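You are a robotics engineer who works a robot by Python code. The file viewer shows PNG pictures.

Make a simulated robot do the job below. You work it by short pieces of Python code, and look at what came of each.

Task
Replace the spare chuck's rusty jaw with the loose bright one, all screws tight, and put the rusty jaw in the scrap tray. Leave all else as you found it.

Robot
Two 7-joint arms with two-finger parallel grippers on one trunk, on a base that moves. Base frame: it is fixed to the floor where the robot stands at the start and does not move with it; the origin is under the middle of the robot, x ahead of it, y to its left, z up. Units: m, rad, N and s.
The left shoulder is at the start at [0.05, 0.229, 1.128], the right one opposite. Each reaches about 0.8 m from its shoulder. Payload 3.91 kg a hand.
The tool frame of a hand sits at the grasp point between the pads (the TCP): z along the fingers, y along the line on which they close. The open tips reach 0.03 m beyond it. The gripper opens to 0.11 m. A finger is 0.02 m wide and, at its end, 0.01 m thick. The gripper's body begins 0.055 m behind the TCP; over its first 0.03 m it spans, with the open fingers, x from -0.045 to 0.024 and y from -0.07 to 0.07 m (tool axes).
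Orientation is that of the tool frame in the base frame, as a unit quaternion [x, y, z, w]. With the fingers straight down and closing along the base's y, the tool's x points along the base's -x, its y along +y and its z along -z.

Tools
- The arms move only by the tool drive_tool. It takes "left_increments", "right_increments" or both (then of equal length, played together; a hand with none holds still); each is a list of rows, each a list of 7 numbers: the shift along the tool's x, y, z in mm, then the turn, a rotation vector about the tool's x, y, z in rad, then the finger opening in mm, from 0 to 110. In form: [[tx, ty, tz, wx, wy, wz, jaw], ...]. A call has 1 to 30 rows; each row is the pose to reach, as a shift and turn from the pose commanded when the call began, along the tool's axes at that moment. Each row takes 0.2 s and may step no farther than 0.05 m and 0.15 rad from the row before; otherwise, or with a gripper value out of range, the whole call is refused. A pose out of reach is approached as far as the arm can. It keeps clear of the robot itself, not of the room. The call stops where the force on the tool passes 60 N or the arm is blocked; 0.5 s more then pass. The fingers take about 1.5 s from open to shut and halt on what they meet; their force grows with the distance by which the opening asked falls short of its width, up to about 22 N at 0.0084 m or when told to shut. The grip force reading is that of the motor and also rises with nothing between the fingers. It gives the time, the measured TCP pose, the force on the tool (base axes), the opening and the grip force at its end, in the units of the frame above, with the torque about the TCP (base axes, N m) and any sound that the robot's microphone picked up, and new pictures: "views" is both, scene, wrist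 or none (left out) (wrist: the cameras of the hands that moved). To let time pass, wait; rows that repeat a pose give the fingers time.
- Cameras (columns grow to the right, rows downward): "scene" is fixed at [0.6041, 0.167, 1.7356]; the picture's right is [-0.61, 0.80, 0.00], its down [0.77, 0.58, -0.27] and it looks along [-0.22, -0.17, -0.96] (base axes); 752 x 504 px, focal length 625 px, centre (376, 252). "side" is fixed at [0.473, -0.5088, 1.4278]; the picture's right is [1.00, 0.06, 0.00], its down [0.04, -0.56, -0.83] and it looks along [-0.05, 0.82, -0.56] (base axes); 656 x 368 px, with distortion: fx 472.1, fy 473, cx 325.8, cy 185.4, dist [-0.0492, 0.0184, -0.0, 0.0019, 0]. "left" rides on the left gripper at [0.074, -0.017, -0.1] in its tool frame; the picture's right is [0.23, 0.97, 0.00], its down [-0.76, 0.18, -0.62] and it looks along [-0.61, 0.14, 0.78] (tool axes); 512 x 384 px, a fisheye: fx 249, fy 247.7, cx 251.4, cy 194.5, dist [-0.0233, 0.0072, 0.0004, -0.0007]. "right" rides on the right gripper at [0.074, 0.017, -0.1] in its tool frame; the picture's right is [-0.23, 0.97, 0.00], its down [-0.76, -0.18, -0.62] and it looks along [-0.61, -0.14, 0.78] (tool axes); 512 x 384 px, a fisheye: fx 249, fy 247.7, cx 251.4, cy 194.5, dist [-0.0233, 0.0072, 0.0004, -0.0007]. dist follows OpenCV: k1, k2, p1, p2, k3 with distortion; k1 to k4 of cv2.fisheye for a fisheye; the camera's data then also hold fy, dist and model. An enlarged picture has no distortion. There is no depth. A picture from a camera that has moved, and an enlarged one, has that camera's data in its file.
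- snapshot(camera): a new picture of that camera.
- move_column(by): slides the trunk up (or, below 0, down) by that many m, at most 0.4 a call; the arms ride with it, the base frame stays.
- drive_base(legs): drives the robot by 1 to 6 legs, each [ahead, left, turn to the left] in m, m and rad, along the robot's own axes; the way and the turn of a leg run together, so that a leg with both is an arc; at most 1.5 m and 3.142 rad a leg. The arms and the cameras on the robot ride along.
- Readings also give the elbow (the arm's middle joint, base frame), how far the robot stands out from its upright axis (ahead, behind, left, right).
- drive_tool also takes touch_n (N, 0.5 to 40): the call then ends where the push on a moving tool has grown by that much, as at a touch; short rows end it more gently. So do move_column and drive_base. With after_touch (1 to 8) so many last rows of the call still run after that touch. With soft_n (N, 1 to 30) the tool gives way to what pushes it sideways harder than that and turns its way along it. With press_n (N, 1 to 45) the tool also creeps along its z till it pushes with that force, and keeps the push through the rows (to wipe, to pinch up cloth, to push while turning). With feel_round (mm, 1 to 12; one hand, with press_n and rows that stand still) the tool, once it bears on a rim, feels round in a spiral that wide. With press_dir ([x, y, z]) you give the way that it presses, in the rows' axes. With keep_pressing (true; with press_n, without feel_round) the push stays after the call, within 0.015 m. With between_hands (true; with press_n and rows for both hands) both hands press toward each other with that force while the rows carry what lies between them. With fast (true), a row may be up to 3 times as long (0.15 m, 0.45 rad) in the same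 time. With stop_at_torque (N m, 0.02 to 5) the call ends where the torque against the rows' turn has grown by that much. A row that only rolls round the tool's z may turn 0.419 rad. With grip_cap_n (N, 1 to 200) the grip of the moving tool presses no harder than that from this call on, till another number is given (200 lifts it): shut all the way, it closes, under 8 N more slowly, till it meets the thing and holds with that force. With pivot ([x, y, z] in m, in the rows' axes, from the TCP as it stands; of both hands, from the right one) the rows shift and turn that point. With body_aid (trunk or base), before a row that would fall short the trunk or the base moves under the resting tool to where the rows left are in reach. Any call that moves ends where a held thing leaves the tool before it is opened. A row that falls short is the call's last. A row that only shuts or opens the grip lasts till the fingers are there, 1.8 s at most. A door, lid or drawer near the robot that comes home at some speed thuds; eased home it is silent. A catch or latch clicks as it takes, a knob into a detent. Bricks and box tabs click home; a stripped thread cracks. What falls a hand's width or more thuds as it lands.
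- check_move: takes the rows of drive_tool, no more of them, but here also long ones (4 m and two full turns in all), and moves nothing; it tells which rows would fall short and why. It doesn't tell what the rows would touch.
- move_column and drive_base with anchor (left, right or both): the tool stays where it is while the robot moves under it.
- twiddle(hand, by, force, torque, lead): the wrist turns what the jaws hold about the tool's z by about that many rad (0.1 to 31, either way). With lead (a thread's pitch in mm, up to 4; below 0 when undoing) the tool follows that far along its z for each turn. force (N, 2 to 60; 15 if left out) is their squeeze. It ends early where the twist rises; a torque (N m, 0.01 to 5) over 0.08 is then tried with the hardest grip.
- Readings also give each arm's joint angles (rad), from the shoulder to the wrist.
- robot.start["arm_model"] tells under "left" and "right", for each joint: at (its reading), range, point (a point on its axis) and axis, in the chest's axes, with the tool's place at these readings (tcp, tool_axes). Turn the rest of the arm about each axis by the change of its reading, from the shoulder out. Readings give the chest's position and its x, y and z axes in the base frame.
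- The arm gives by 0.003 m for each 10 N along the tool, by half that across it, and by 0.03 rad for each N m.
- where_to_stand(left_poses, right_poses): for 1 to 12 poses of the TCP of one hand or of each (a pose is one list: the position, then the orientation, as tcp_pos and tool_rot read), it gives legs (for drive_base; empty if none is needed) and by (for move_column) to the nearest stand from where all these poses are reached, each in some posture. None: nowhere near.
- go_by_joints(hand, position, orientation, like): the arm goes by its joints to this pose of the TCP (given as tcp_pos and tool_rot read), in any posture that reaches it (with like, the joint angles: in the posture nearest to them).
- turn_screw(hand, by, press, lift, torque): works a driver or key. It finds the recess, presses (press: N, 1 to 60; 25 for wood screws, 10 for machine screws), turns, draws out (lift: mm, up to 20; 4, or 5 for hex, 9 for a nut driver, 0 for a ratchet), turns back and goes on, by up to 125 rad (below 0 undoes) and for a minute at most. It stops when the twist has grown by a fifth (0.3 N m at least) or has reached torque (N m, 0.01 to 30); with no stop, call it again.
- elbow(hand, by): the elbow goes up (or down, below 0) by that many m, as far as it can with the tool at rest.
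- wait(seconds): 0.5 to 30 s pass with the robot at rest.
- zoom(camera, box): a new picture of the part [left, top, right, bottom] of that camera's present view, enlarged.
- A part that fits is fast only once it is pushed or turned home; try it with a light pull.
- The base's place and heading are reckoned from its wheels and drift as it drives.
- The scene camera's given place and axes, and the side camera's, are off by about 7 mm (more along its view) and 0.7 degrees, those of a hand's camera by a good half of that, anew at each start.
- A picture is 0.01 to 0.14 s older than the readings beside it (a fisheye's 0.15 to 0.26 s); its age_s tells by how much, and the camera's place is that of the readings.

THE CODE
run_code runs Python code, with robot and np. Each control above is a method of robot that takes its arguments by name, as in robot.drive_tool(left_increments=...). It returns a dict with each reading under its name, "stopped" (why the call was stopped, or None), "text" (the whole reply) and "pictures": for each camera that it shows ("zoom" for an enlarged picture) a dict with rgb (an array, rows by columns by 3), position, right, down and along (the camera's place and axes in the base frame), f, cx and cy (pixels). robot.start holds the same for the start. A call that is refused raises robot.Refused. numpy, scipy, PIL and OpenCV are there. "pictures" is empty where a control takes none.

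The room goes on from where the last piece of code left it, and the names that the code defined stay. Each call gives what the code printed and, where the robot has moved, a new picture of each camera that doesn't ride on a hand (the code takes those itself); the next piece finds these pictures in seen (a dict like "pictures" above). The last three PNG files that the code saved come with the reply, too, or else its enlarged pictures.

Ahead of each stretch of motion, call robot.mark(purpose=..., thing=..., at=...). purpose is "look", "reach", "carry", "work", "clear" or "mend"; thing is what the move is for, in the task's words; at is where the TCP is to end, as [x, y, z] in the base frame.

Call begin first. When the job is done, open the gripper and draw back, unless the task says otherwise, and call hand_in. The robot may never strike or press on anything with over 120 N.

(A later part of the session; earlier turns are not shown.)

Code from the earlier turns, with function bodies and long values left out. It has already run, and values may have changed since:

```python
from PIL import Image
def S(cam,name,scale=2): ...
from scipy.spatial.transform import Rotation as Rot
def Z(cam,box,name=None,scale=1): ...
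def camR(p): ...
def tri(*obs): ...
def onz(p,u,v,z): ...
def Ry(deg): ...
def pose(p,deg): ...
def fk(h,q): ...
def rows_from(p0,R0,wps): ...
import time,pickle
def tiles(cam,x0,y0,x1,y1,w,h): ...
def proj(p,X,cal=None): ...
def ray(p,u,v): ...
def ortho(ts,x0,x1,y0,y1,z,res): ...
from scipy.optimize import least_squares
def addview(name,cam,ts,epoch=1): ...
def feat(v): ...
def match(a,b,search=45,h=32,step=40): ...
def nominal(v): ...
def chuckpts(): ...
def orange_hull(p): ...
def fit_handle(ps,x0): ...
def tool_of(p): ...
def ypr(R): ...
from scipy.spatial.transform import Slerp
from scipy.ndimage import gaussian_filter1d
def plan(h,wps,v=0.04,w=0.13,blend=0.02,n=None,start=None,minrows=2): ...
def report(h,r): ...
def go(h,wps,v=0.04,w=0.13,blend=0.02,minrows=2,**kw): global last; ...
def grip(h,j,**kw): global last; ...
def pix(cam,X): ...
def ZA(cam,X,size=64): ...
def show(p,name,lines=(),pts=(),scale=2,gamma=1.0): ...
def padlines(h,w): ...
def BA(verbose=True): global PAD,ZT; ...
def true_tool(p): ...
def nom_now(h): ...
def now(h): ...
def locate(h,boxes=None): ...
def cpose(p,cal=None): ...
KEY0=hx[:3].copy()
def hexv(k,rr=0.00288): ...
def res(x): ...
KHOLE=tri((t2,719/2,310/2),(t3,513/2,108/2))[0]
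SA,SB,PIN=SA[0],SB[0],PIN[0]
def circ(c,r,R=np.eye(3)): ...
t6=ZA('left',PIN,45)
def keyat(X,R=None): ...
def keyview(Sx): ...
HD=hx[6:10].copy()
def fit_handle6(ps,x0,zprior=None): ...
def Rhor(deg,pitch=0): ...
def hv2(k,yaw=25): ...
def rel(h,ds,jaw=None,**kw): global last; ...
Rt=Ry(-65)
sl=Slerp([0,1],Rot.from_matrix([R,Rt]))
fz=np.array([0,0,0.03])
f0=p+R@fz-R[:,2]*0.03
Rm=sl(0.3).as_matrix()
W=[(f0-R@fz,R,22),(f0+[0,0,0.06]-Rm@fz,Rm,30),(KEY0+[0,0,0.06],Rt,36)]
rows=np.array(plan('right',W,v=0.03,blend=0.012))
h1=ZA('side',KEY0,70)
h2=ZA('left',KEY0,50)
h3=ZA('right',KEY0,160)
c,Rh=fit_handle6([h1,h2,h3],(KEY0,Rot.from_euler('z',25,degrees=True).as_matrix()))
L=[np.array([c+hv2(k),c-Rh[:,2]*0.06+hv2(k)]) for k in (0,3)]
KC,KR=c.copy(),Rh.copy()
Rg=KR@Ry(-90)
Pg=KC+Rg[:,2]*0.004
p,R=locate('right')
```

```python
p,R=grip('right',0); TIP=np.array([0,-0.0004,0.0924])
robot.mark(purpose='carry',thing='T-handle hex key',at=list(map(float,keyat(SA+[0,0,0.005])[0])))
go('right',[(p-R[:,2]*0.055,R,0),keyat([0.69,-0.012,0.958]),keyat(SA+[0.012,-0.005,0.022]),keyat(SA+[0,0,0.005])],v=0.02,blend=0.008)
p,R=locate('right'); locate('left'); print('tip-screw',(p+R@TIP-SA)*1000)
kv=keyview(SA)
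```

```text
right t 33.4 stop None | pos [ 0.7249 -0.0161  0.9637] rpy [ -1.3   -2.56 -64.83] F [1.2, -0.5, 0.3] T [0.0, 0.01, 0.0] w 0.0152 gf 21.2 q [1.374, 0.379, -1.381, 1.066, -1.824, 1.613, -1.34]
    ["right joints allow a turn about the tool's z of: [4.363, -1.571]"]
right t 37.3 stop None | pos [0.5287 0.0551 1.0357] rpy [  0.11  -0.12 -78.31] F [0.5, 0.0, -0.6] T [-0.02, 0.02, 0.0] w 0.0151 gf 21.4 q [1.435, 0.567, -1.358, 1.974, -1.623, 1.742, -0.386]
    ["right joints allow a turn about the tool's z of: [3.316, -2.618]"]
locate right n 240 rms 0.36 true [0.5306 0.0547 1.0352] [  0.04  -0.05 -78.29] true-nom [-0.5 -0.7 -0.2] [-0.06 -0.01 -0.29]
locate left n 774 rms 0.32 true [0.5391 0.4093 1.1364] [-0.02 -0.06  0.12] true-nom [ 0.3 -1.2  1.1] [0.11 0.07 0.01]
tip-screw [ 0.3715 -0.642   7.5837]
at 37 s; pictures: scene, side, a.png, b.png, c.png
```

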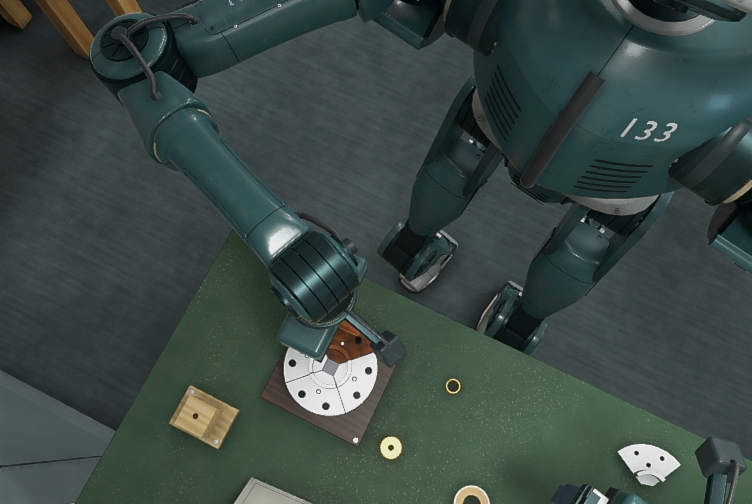

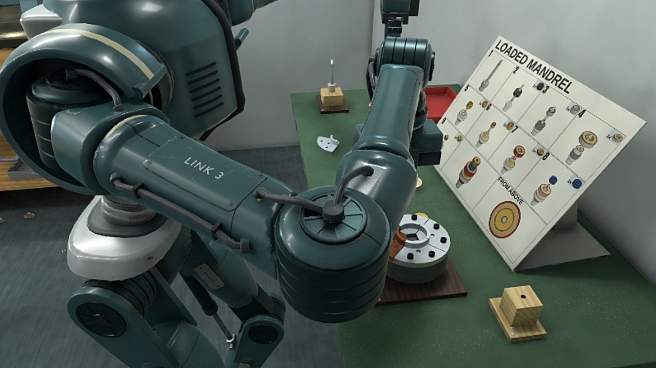

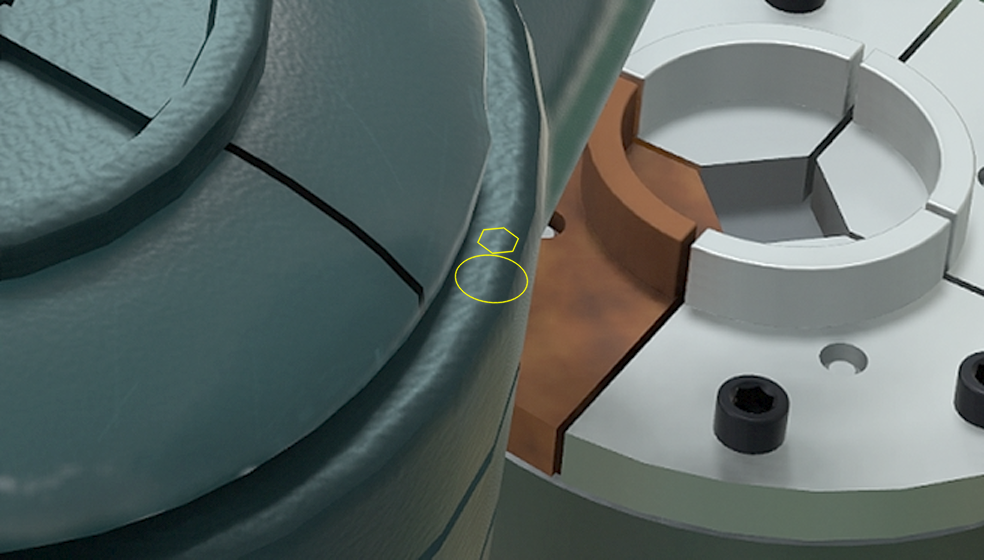

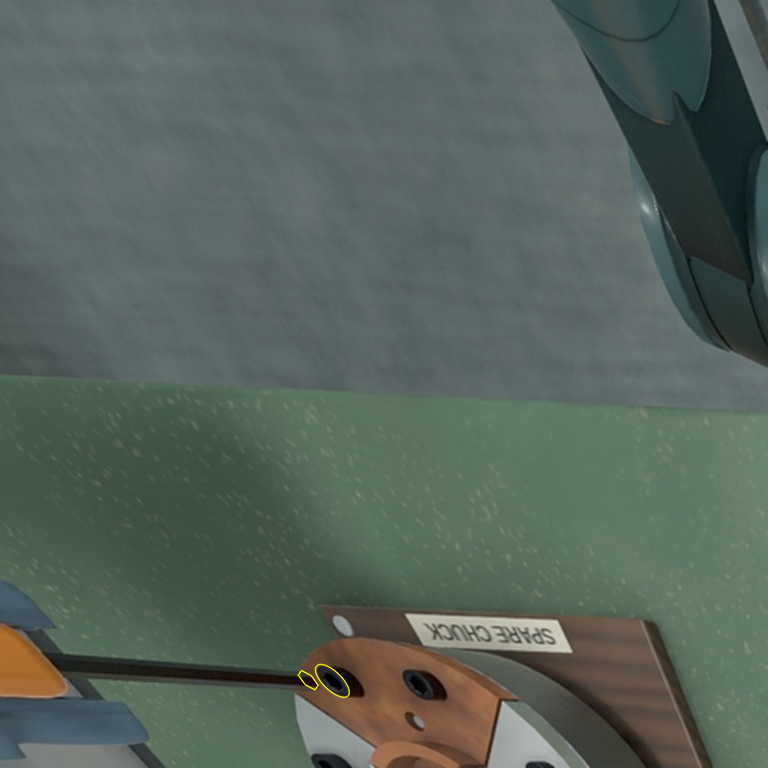

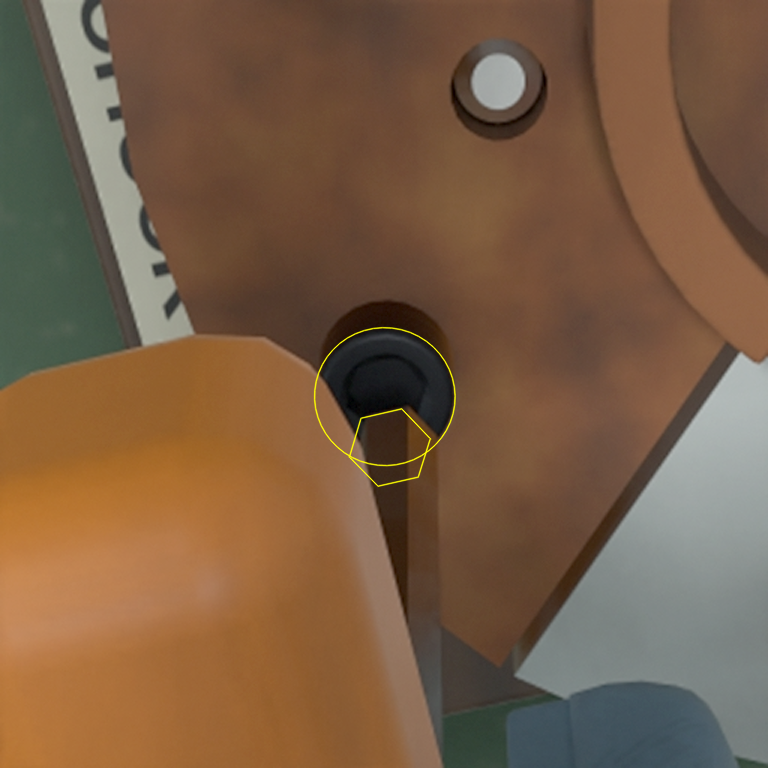

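```python
TIP=np.array([0.0001,0.0,0.0924])
robot.mark(purpose='work',thing="first screw of the rusty jaw",at=list(map(float,keyat(SA+[0,0,0.004])[0])))
last=robot.turn_screw(hand='right',by=-40,press=10,lift=5,torque=4)
report('right',last)
p,R=locate('right'); locate('left'); print('tip-screw',(p+R@TIP-SA)*1000)
kv=keyview(SA)
```

```text
right t 92.7 stop None | pos [0.5307 0.0569 1.0327] rpy [-0.01  0.43 33.52] F [0.5, -0.2, -0.7] T [-0.01, 0.03, 0.0] w 0.0151 gf 22.2 q [1.484, 0.571, -1.414, 1.97, -1.59, 1.709, -2.335]
    ['turned: -11.589']
locate right n 509 rms 0.44 true [0.5294 0.0546 1.031 ] [-0.13  0.1  33.61] true-nom [-1.8 -3.  -1.9] [-0.1  -0.26 -0.2 ]
locate left n 776 rms 0.3 true [0.5391 0.4093 1.1368] [-0.02 -0.08  0.13] true-nom [ 0.2 -1.1  1.2] [0.12 0.07 0.01]
tip-screw [-0.6568 -0.9564  3.4231]
at 93 s; pictures: scene, side, a.png, b.png, c.png
```

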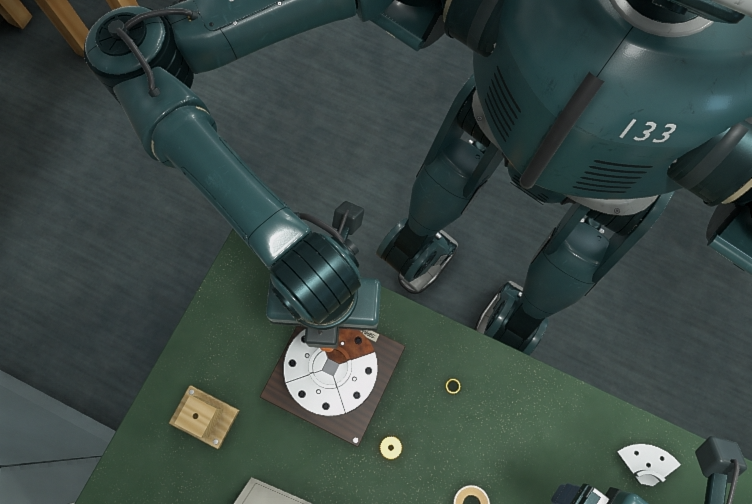

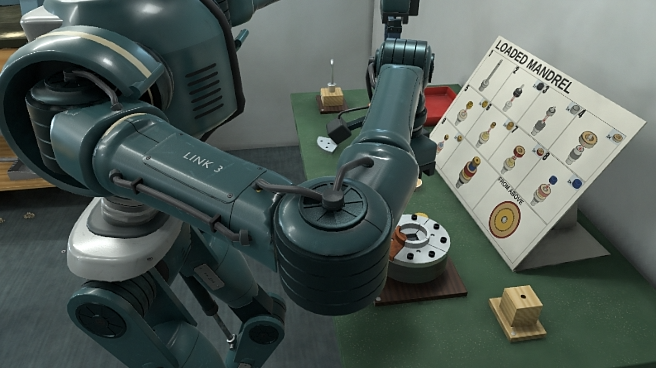

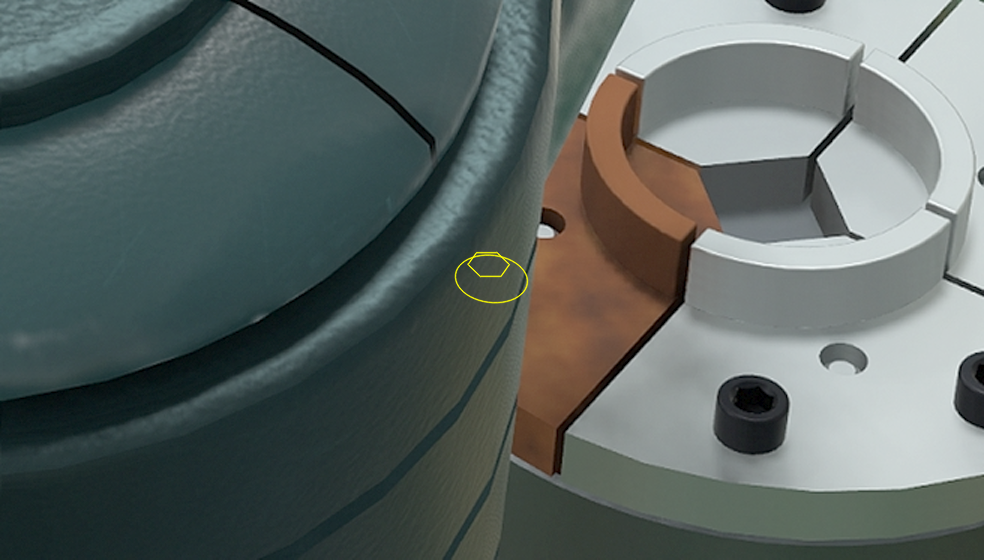

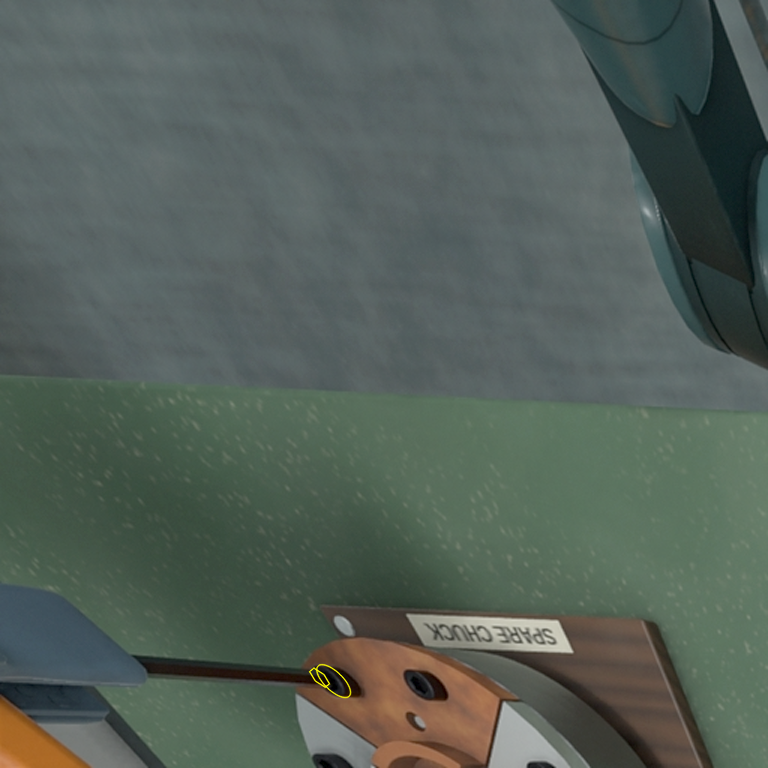

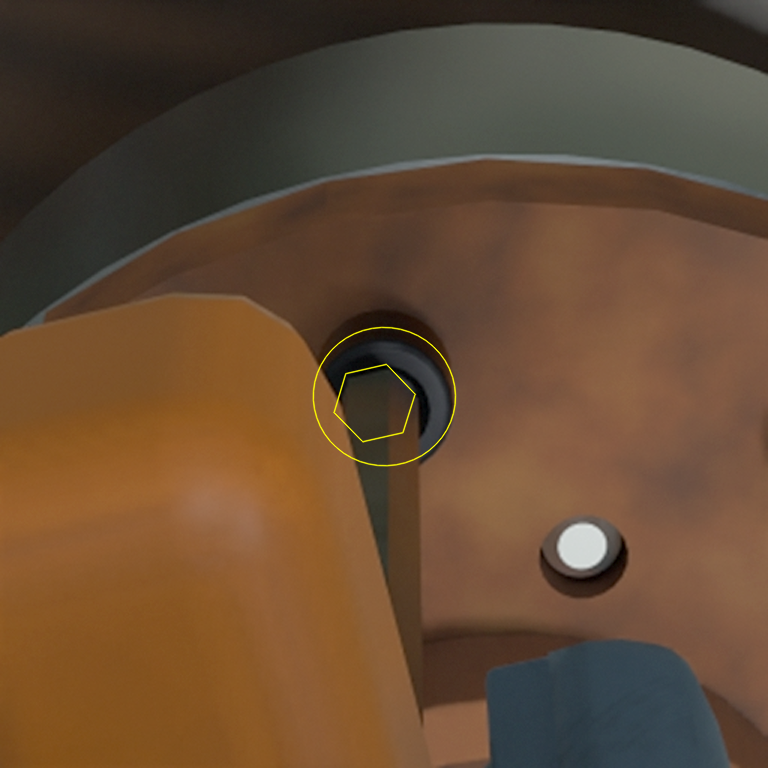

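```python
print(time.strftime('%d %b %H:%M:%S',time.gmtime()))
last=robot.turn_screw(hand='right',by=-30,press=10,lift=5,torque=4)
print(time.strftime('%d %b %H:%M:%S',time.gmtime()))
report('right',last)
def screwview(Sx,rise):
    p,R=locate('right'); locate('left'); print('tip-screw0',((p+R@TIP-Sx)*1000).round(2))
    L=[circ(Sx+[0,0,rise],.005),circ(Sx+[0,0,rise-.006],.005),np.array([p+R@(TIP+hexv(k)) for k in range(7)])]
    b=Z('left',[22,45,52,75]); uv=proj(b,Sx); 
    x0,y0=int(np.clip(uv[0]-80,0,352)),int(np.clip(uv[1]-60,0,392)); b=dict(b,rgb=b['rgb'][y0:y0+120,x0:x0+160].copy(),cx=b['cx']-x0,cy=b['cy']-y0)
    show(b,'a.png',L,gamma=.6,scale=5)
    c=ZA('right',Sx,40); show(c,'b.png',L,gamma=.6,scale=1.5)
    return b,c
kv=screwview(SA,(11.59-last['turned'])/6283)
```

```text
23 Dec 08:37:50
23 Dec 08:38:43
right t 146.6 stop None | pos [0.5285 0.053  1.0343] rpy [-0.14 -0.01 23.64] F [-0.3, -0.9, 0.2] T [-0.02, 0.0, 0.04] w 0.0151 gf 21.8 q [1.466, 0.569, -1.393, 1.972, -1.602, 1.719, -2.162]
    ['turned: -17.122']
locate right n 545 rms 0.43 true [0.5295 0.0549 1.035 ] [-0.07  0.23 23.71] true-nom [-0.8 -1.1 -1.2] [ 0.02 -0.03 -0.14]
locate left n 770 rms 0.31 true [0.5391 0.4094 1.1366] [-0.02 -0.08  0.12] true-nom [ 0.3 -1.   1.1] [0.11 0.06 0.01]
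tip-screw0 [-0.82 -0.61  7.44]
at 147 s; pictures: scene, side, a.png, b.png
```

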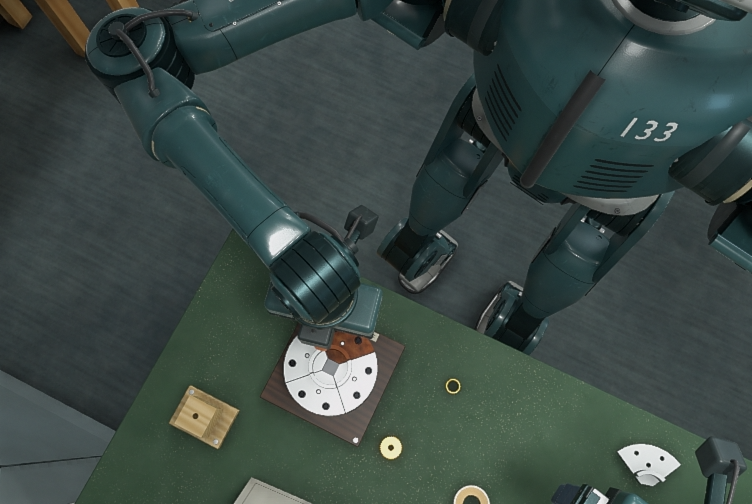

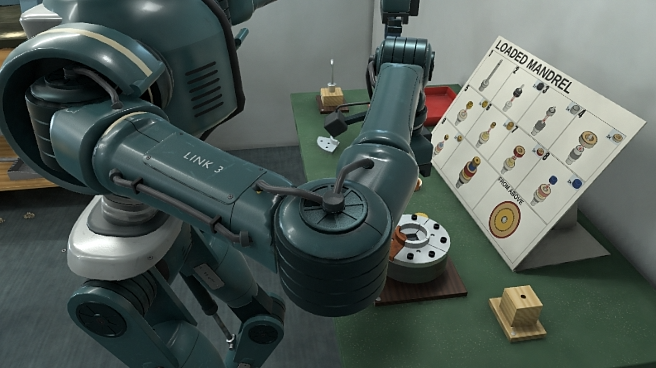

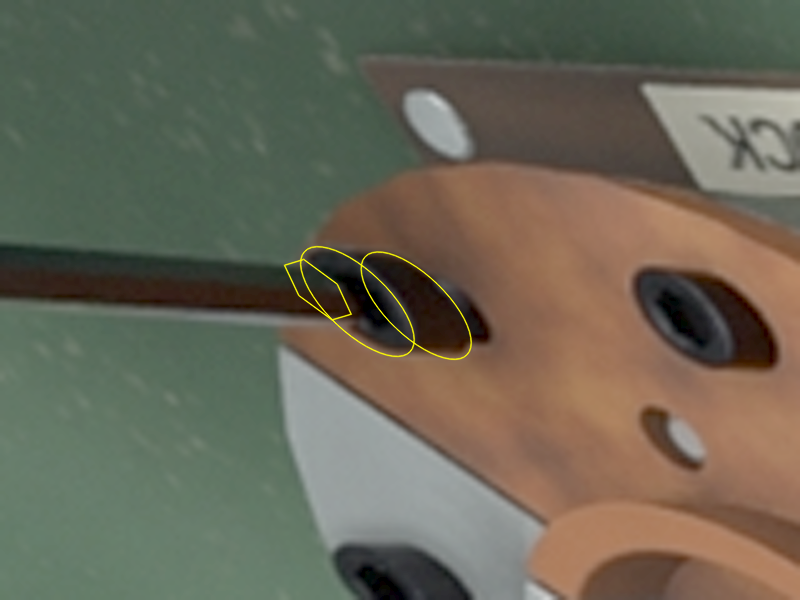

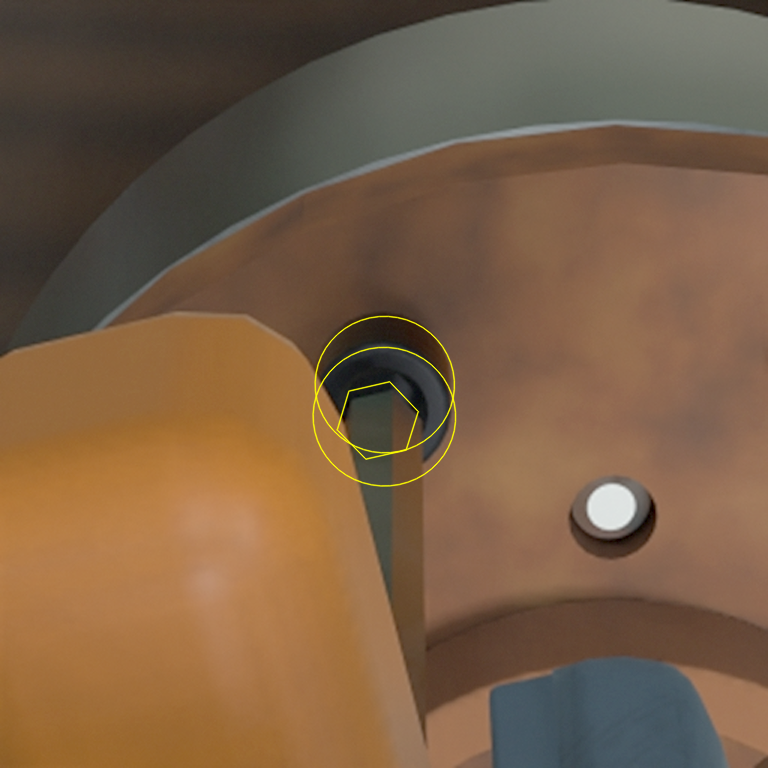

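```python
def crop(p,X,w,h=None):
    h=h or w; cpose(p); uv=proj(p,X); H,W=p['rgb'].shape[:2]; x0,y0=int(np.clip(uv[0]-w/2,0,W-w)),int(np.clip(uv[1]-h/2,0,H-h))
    return dict(p,rgb=p['rgb'][y0:y0+h,x0:x0+w].copy(),cx=p['cx']-x0,cy=p['cy']-y0)
def ZAVG(cam,X,size=20,n=3):
    ps=[ZA(cam,X,size) for _ in range(n)]; return dict(ps[0],rgb=np.mean([q['rgb'] for q in ps],0).astype(np.uint8))
c=crop(ZAVG('right',SA,16),SA+[0,0,.002],300); print(c['f']); show(c,'a.png',gamma=.5,scale=3)
show(c,'b.png',[circ(SA+[0,0,.004],.0045),circ(SA+[0,0,-.002],.0049),circ(SA+[0,0,-.006],.0033)],gamma=.5,scale=3)
uv,_=pix('left',SA); print(uv)
b=Z('left',[uv[0]-8,uv[1]-8,uv[0]+50,uv[1]+50]); print(b['f']); b=crop(b,SA+[0,0.015,0],130,80); show(b,'c.png',gamma=.5,scale=8)
```

```text
1910.0
[27.9347 64.1528]
629.6
at 147 s; pictures: a.png, b.png, c.png
```

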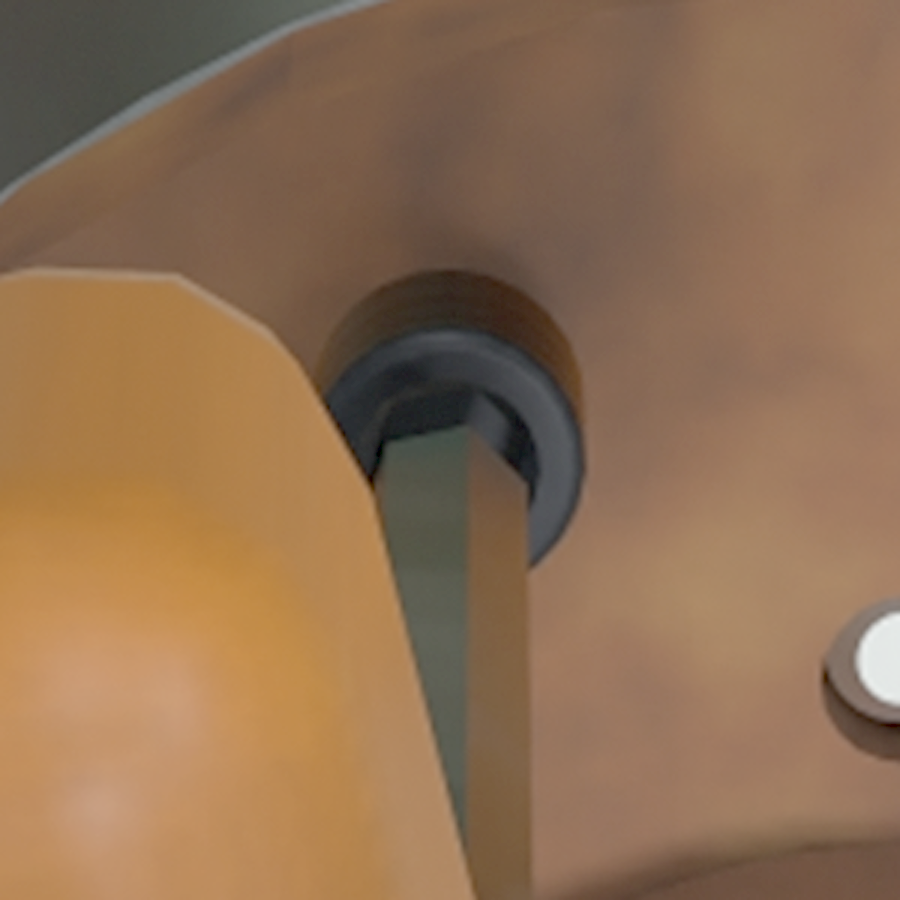

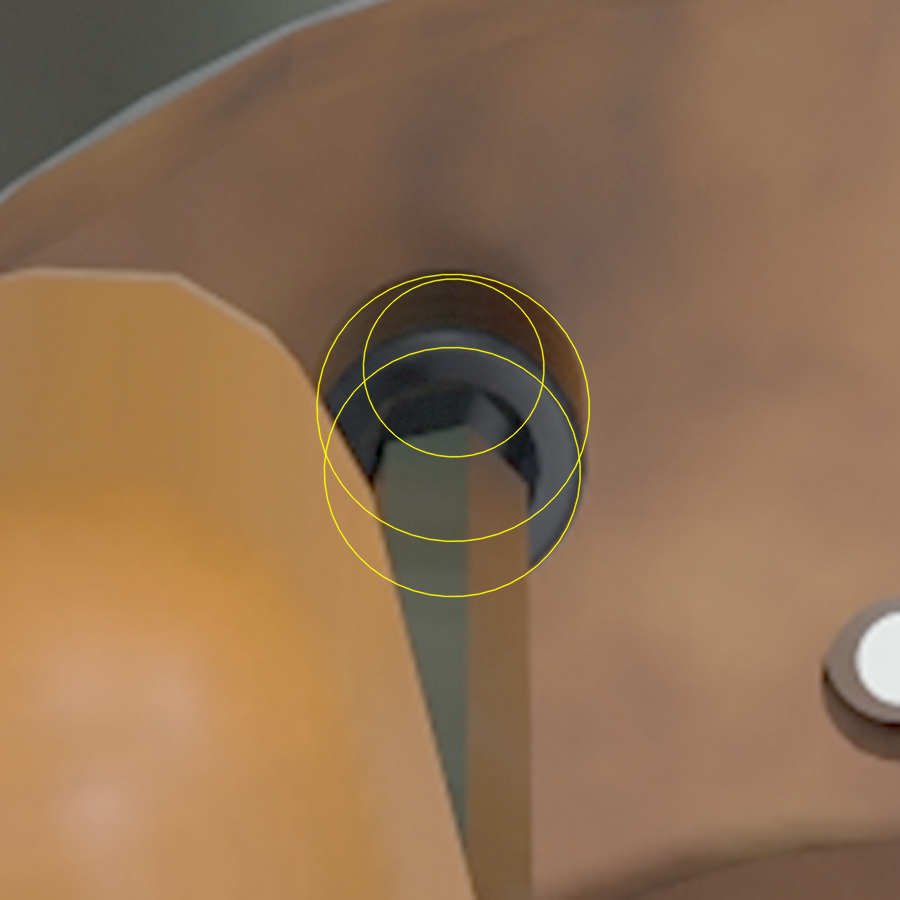

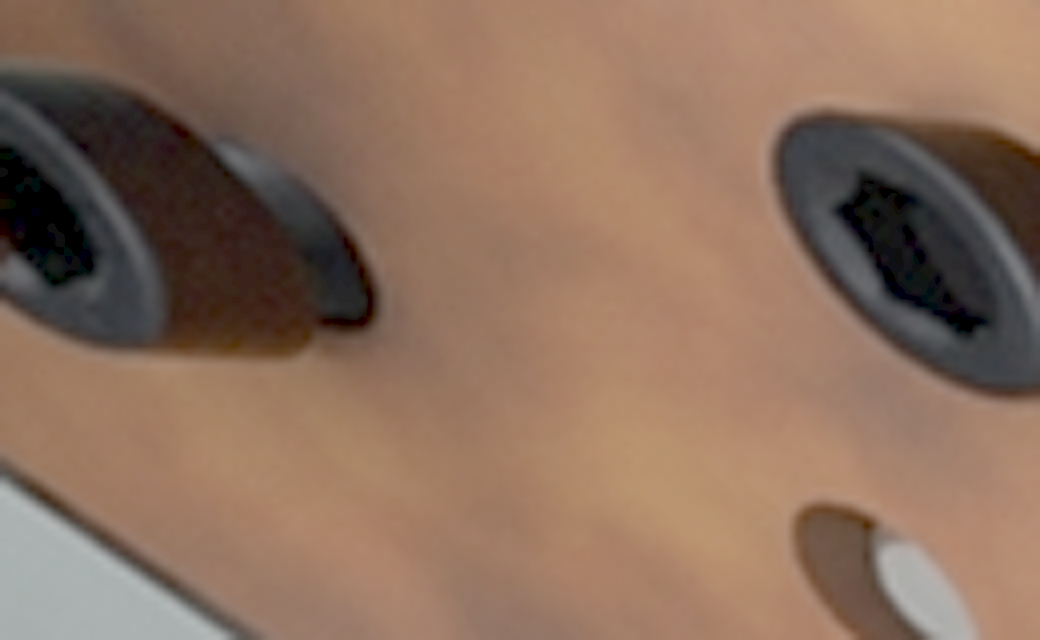

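```python
from scipy.ndimage import map_coordinates
def leftpic(Sx):
    uv,_=pix('left',Sx); b=Z('left',[max(0,uv[0]-16),uv[1]-12,uv[0]+40,uv[1]+40]); cpose(b); return b
def rise_of(b,Sx,guess,verbose=False):
    g=b['rgb'][...,0].astype(float)**0.7; o,_=cpose(b); a0=np.arctan2(*(o-Sx)[[1,0]])
    A=a0+np.radians(np.r_[np.linspace(-72,-45,10),np.linspace(45,72,10)]); ring=np.c_[np.cos(A),np.sin(A),0*A]*0.0049
    zs=np.arange(guess-0.003,guess+0.002,0.00005)
    prof=[map_coordinates(g,proj(b,Sx+ring+[0,0,z-0.006])[:,::-1].T,order=3).mean() for z in zs]
    d=-np.gradient(gaussian_filter1d(np.array(prof),3)); z1=zs[d.argmax()]
    # top edge: blue-red contrast between top face and side
    g=b['rgb'][...,2].astype(float)-0.6*b['rgb'][...,0]; A=a0+np.radians(np.linspace(-45,45,20)); ring=np.c_[np.cos(A),np.sin(A),0*A]*0.0049
    prof=[map_coordinates(g,proj(b,Sx+ring+[0,0,z])[:,::-1].T,order=3).mean() for z in zs]
    d=np.gradient(gaussian_filter1d(np.array(prof),3)); return round(1000*z1,2),round(1000*zs[d.argmax()],2)
b=leftpic(SA); print(b['f'],'A now',rise_of(b,SA,0.004),'B now',rise_of(b,SB,0),'A start',rise_of(t6,SA,0),'B start',rise_of(t6,SB,0))
show(crop(b,SA+[0,0.012,0],170,80),'a.png',gamma=.5,scale=6)
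```

```text
309.0 A now (np.float64(4.9), np.float64(4.2)) B now (np.float64(0.55), np.float64(0.0)) A start (np.float64(0.55), np.float64(0.05)) B start (np.float64(0.5), np.float64(0.05))
at 147 s; pictures: a.png
```

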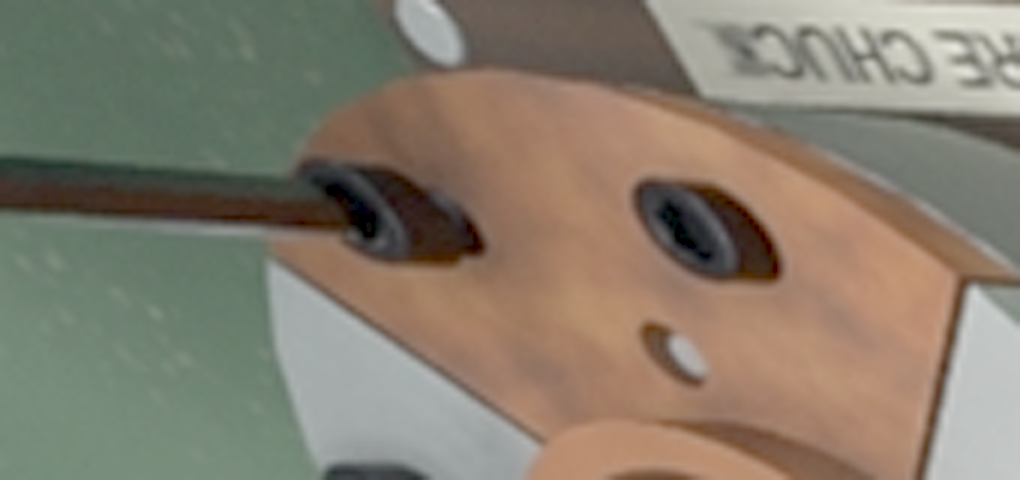

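```python
def leftpic(Sx):
    uv,_=pix('left',Sx); best=None
    for bx in([22,45,52,75],[uv[0]-14,uv[1]-8,uv[0]+50,uv[1]+56],[uv[0]-12,uv[1]-8,uv[0]+50,uv[1]+54]):
        b=Z('left',bx); q=proj(b,circ(Sx+[0,0,.009],.005))
        if q.min()>0 and q.max()<511 and (best is None or b['f']>best['f']): best=b
    return best
TURN={'A':28.71,'B':0.}
def undo(name,Sx,by):
    global last
    last=robot.turn_screw(hand='right',by=by,press=10,lift=5,torque=4); report('right',last); TURN[name]-=last['turned']
    p,R=locate('right'); locate('left'); print('tip-screw0',((p+R@TIP-Sx)*1000).round(2),'turns',TURN[name]/6.283)
    b=leftpic(Sx); print('rise',rise_of(b,Sx,TURN[name]/6283*0.95)); show(crop(b,Sx+[0,0.004,0],150,80),'a.png',gamma=.5,scale=6)
    c=crop(ZA('right',Sx,16),Sx+[0,0,.004],300); show(c,'b.png',gamma=.5,scale=2); return b,c
kv=undo('A',SA,-14)
```

```text
right t 194.3 stop None | pos [0.5295 0.0552 1.03  ] rpy [   0.03    0.4  -108.37] F [-0.2, 0.6, 0.3] T [0.01, -0.01, -0.03] w 0.0151 gf 21.8 q [1.428, 0.574, -1.368, 1.983, -1.635, 1.724, 0.143]
    ['turned: -13.98']
locate right n 241 rms 0.39 true [0.5293 0.0554 1.0307] [   0.08    0.43 -108.38] true-nom [-0.9 -0.8 -0.4] [ 0.07  0.07 -0.14]
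locate left n 775 rms 0.3 true [0.5391 0.4093 1.1366] [-0.02 -0.08  0.12] true-nom [ 0.3 -1.1  1.2] [0.12 0.07 0.01]
tip-screw0 [-0.23  0.92  3.14] turns 6.794524908483208
rise (np.float64(4.3), np.float64(4.3))
at 194 s; pictures: scene, side, a.png, b.png
```

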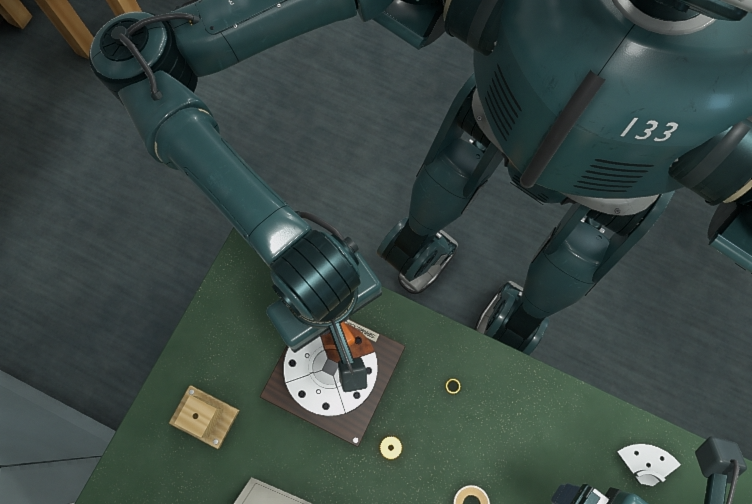

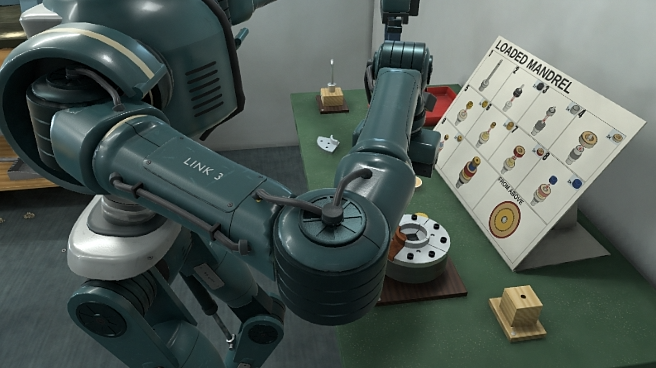

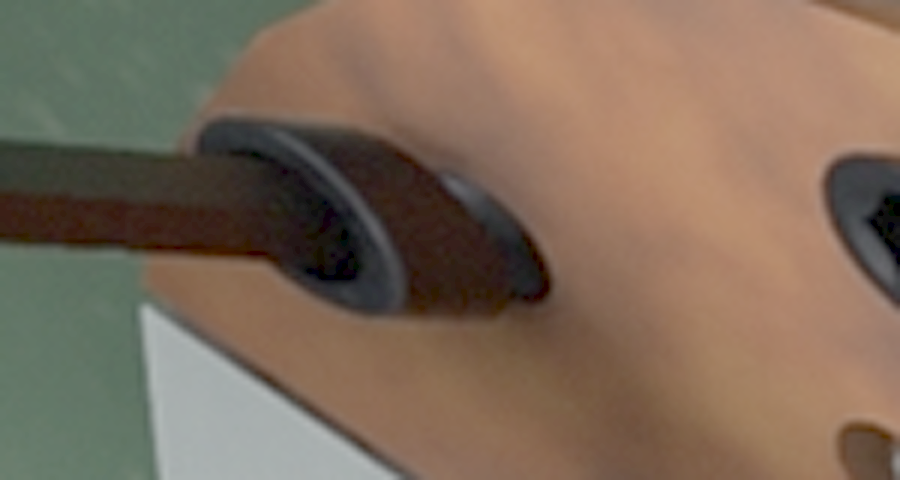

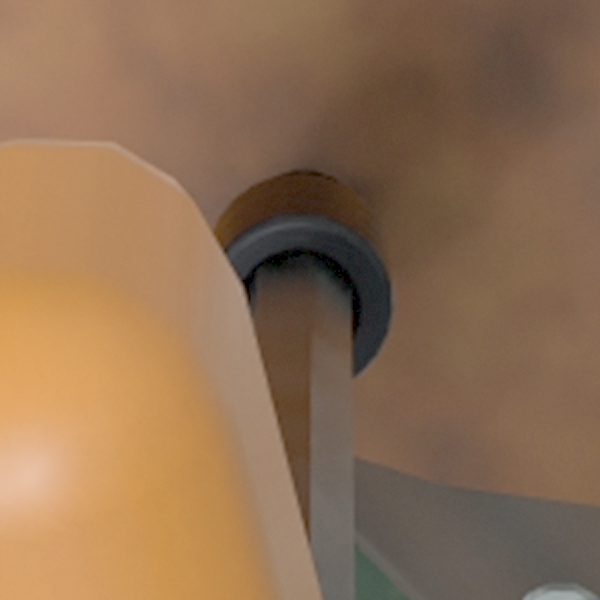

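```python
p,R=now('right'); Rk2=Ry(-138.4)
robot.mark(purpose='reach',thing="second screw of the rusty jaw",at=list(map(float,keyat(SB+[0,0,0.005],Rk2)[0])))
go('right',[(p+[0,0,0.011],R,0),keyat(SB+[0,0,0.012],Rk2),keyat(SB+[0,0,0.005],Rk2)],v=0.012,blend=0.003)
p,R=locate('right'); print('tip-screw',(p+R@TIP-SB)*1000)
show(crop(ZA('right',SB,16),SB,300),'a.png',[circ(SB,.005),np.array([p+R@(TIP+hexv(k)) for k in range(7)])],gamma=.6)
```

```text
right t 196.5 stop None | pos [0.5232 0.0869 1.0317] rpy [  -0.28    0.43 -138.43] F [0.5, 0.3, 0.1] T [0.05, 0.0, -0.01] w 0.0151 gf 21.8 q [1.433, 0.473, -1.368, 1.951, -1.634, 1.737, 0.735]
    ["right joints allow a turn about the tool's z of: [2.269, -3.665]"]
locate right n 384 rms 0.31 true [0.523  0.0869 1.0327] [  -0.34    0.18 -138.47] true-nom [-1.1 -0.8  0.7] [-0.04 -0.15 -0.18]
tip-screw [-0.1743 -0.9282  5.0712]
at 197 s; pictures: scene, side, a.png
```

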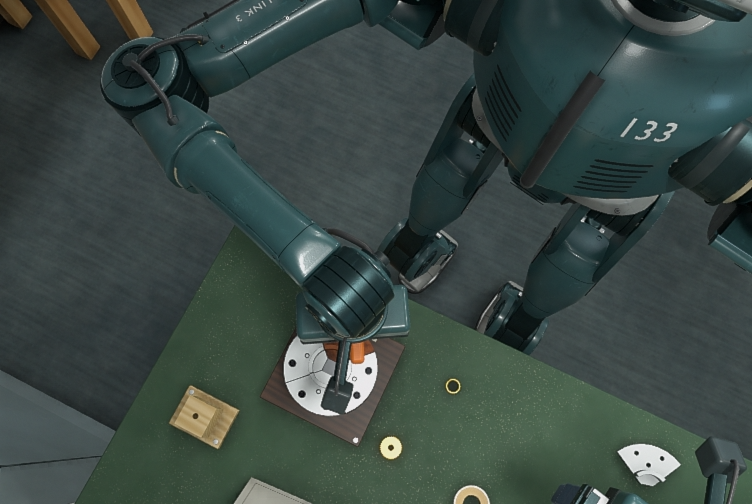

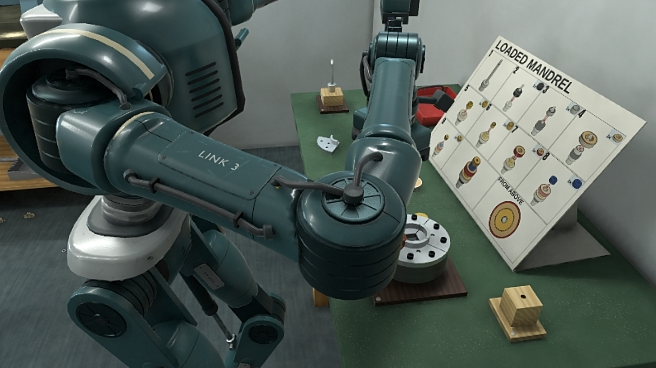

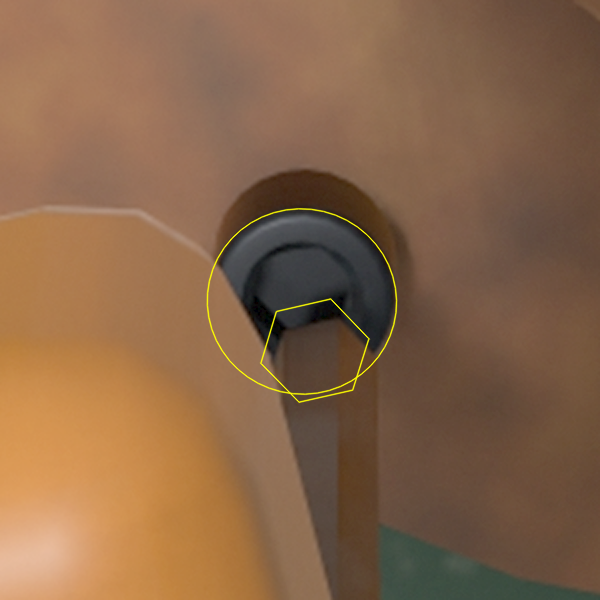

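```python
locate('left'); p,R=now('right')
k1=ZA('right',p+R@[0.02,0,0],200); k2=ZA('left',p,40); k3=crop(ZA('right',SB,16),SB,300)
b=leftpic(SB); k4=crop(b,SB+[0,0,0.005],150,80)
show(k1,'a.png',scale=1.5);show(k3,'b.png',gamma=.5,scale=3);show(k4,'c.png',[np.array([p+R@(TIP+hexv(k)) for k in range(7)])],gamma=.5,scale=7)
```

```text
locate left n 767 rms 0.31 true [0.5391 0.4094 1.1364] [-0.02 -0.07  0.12] true-nom [ 0.3 -1.   1.1] [0.11 0.06 0.01]
at 197 s; pictures: a.png, b.png, c.png
```

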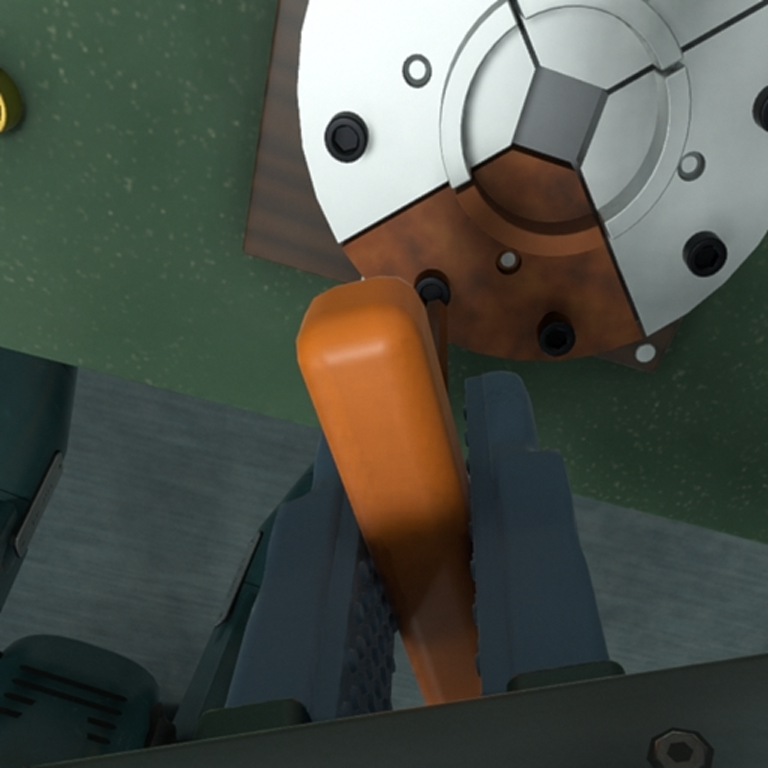

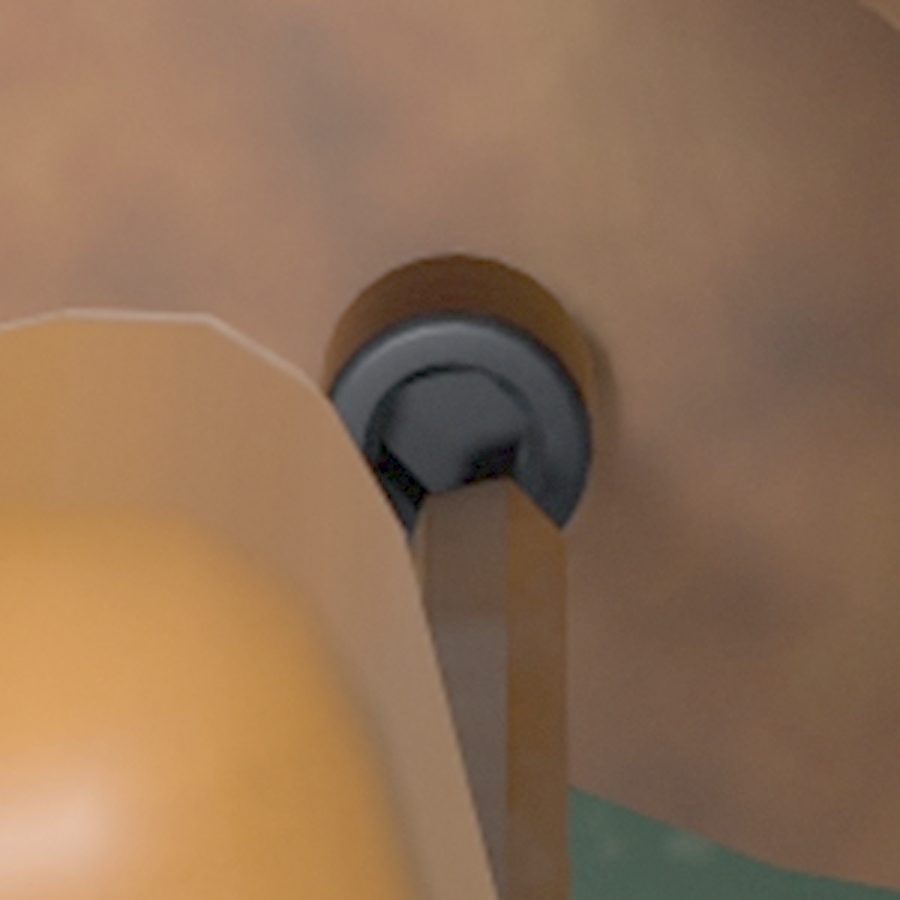

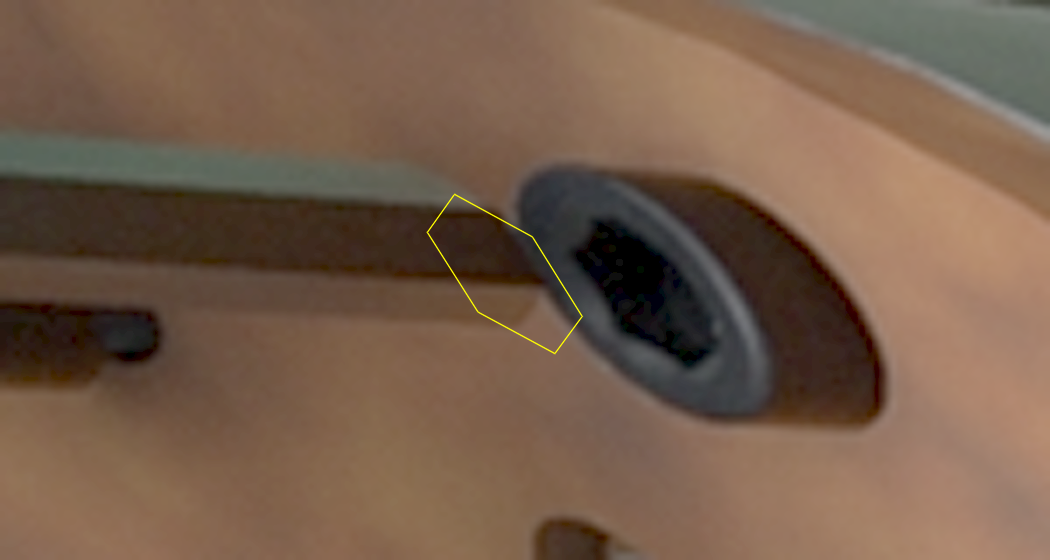

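```python
def fit_tip(obs,x0):
    p,R=now('right')
    def res(x):
        r=[]
        for pc,sc,u,v in obs:
            e=proj(pc,np.array([p+R@(x+hexv(k)) for k in range(6)]))-((np.array([u,v])+.5)/sc-.5); r.append(e[np.linalg.norm(e,axis=1).argmin()])
        return np.concatenate(r)
    s=least_squares(res,x0,x_scale=1e-3); print('TIP',s.x*1000,s.fun.round(1)); return s.x
TIP=fit_tip([(k4,7,413,163),(k4,7,495,208),(k4,7,545,284),(k4,7,518,321),(k3,3,427,495),(k3,3,507,477),(k3,3,566,537)],[-0.001,0.0002,0.0924])
p,R=now('right'); e=(p+R@TIP-SB)*1000; print(e)
if np.hypot(*e[:2])>1.5:
    p,R=rel('right',[(-e[0]/2,-e[1]/2,-0.5),(-e[0],-e[1],-1)]); p,R=locate('right'); e=(p+R@TIP-SB)*1000; print(e)
if np.hypot(*e[:2])<1.6:
    robot.mark(purpose='work',thing="second screw of the rusty jaw",at=list(map(float,keyat(SB+[0,0,0.004])[0])))
    kv=undo('B',SB,-30)
```

```text
TIP [-0.9988  0.1872 92.2246] [ 0.9  0.8  0.4  0.5  0.4  1.1  0.4  1.1 -0.   0.9  0.4  0.7 -0.3  0.5]
[-0.8725 -1.798   5.2419]
right t 197.2 stop None | pos [0.5227 0.0904 1.0328] rpy [  -0.33    0.08 -138.48] F [-0.9, -0.9, 1.2] T [0.03, 0.02, -0.01] w 0.0151 gf 22.1 q [1.433, 0.464, -1.37, 1.944, -1.635, 1.737, 0.735]
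    ["right joints allow a turn about the tool's z of: [2.269, -3.665]"]
locate right n 386 rms 0.33 true [0.5235 0.0888 1.0325] [  -0.37    0.19 -138.4 ] true-nom [-0.3 -2.4  0.4] [-0.08 -0.04 -0.11]
[-0.3693  0.0898  4.9737]
right t 258.8 stop None | pos [0.5231 0.0859 1.0346] rpy [ 0.17  0.35 28.87] F [0.0, 0.2, 0.2] T [-0.04, 0.02, -0.02] w 0.0151 gf 22.3 q [1.48, 0.471, -1.421, 1.941, -1.6, 1.702, -2.183]
    ['turned: -9.861']
locate right n 568 rms 0.41 true [0.5227 0.0876 1.0329] [ 0.17  0.26 28.81] true-nom [-0.7 -0.7 -1.3] [ 0.07 -0.03 -0.16]
locate left n 764 rms 0.31 true [0.539  0.4094 1.1368] [-0.02 -0.09  0.13] true-nom [ 0.2 -1.1  1.4] [0.11 0.06 0.02]
tip-screw0 [-0.13 -0.26  5.4 ] turns 1.569473181601146
rise (np.float64(2.39), np.float64(2.19))
at 259 s; pictures: scene, side, a.png, b.png
```

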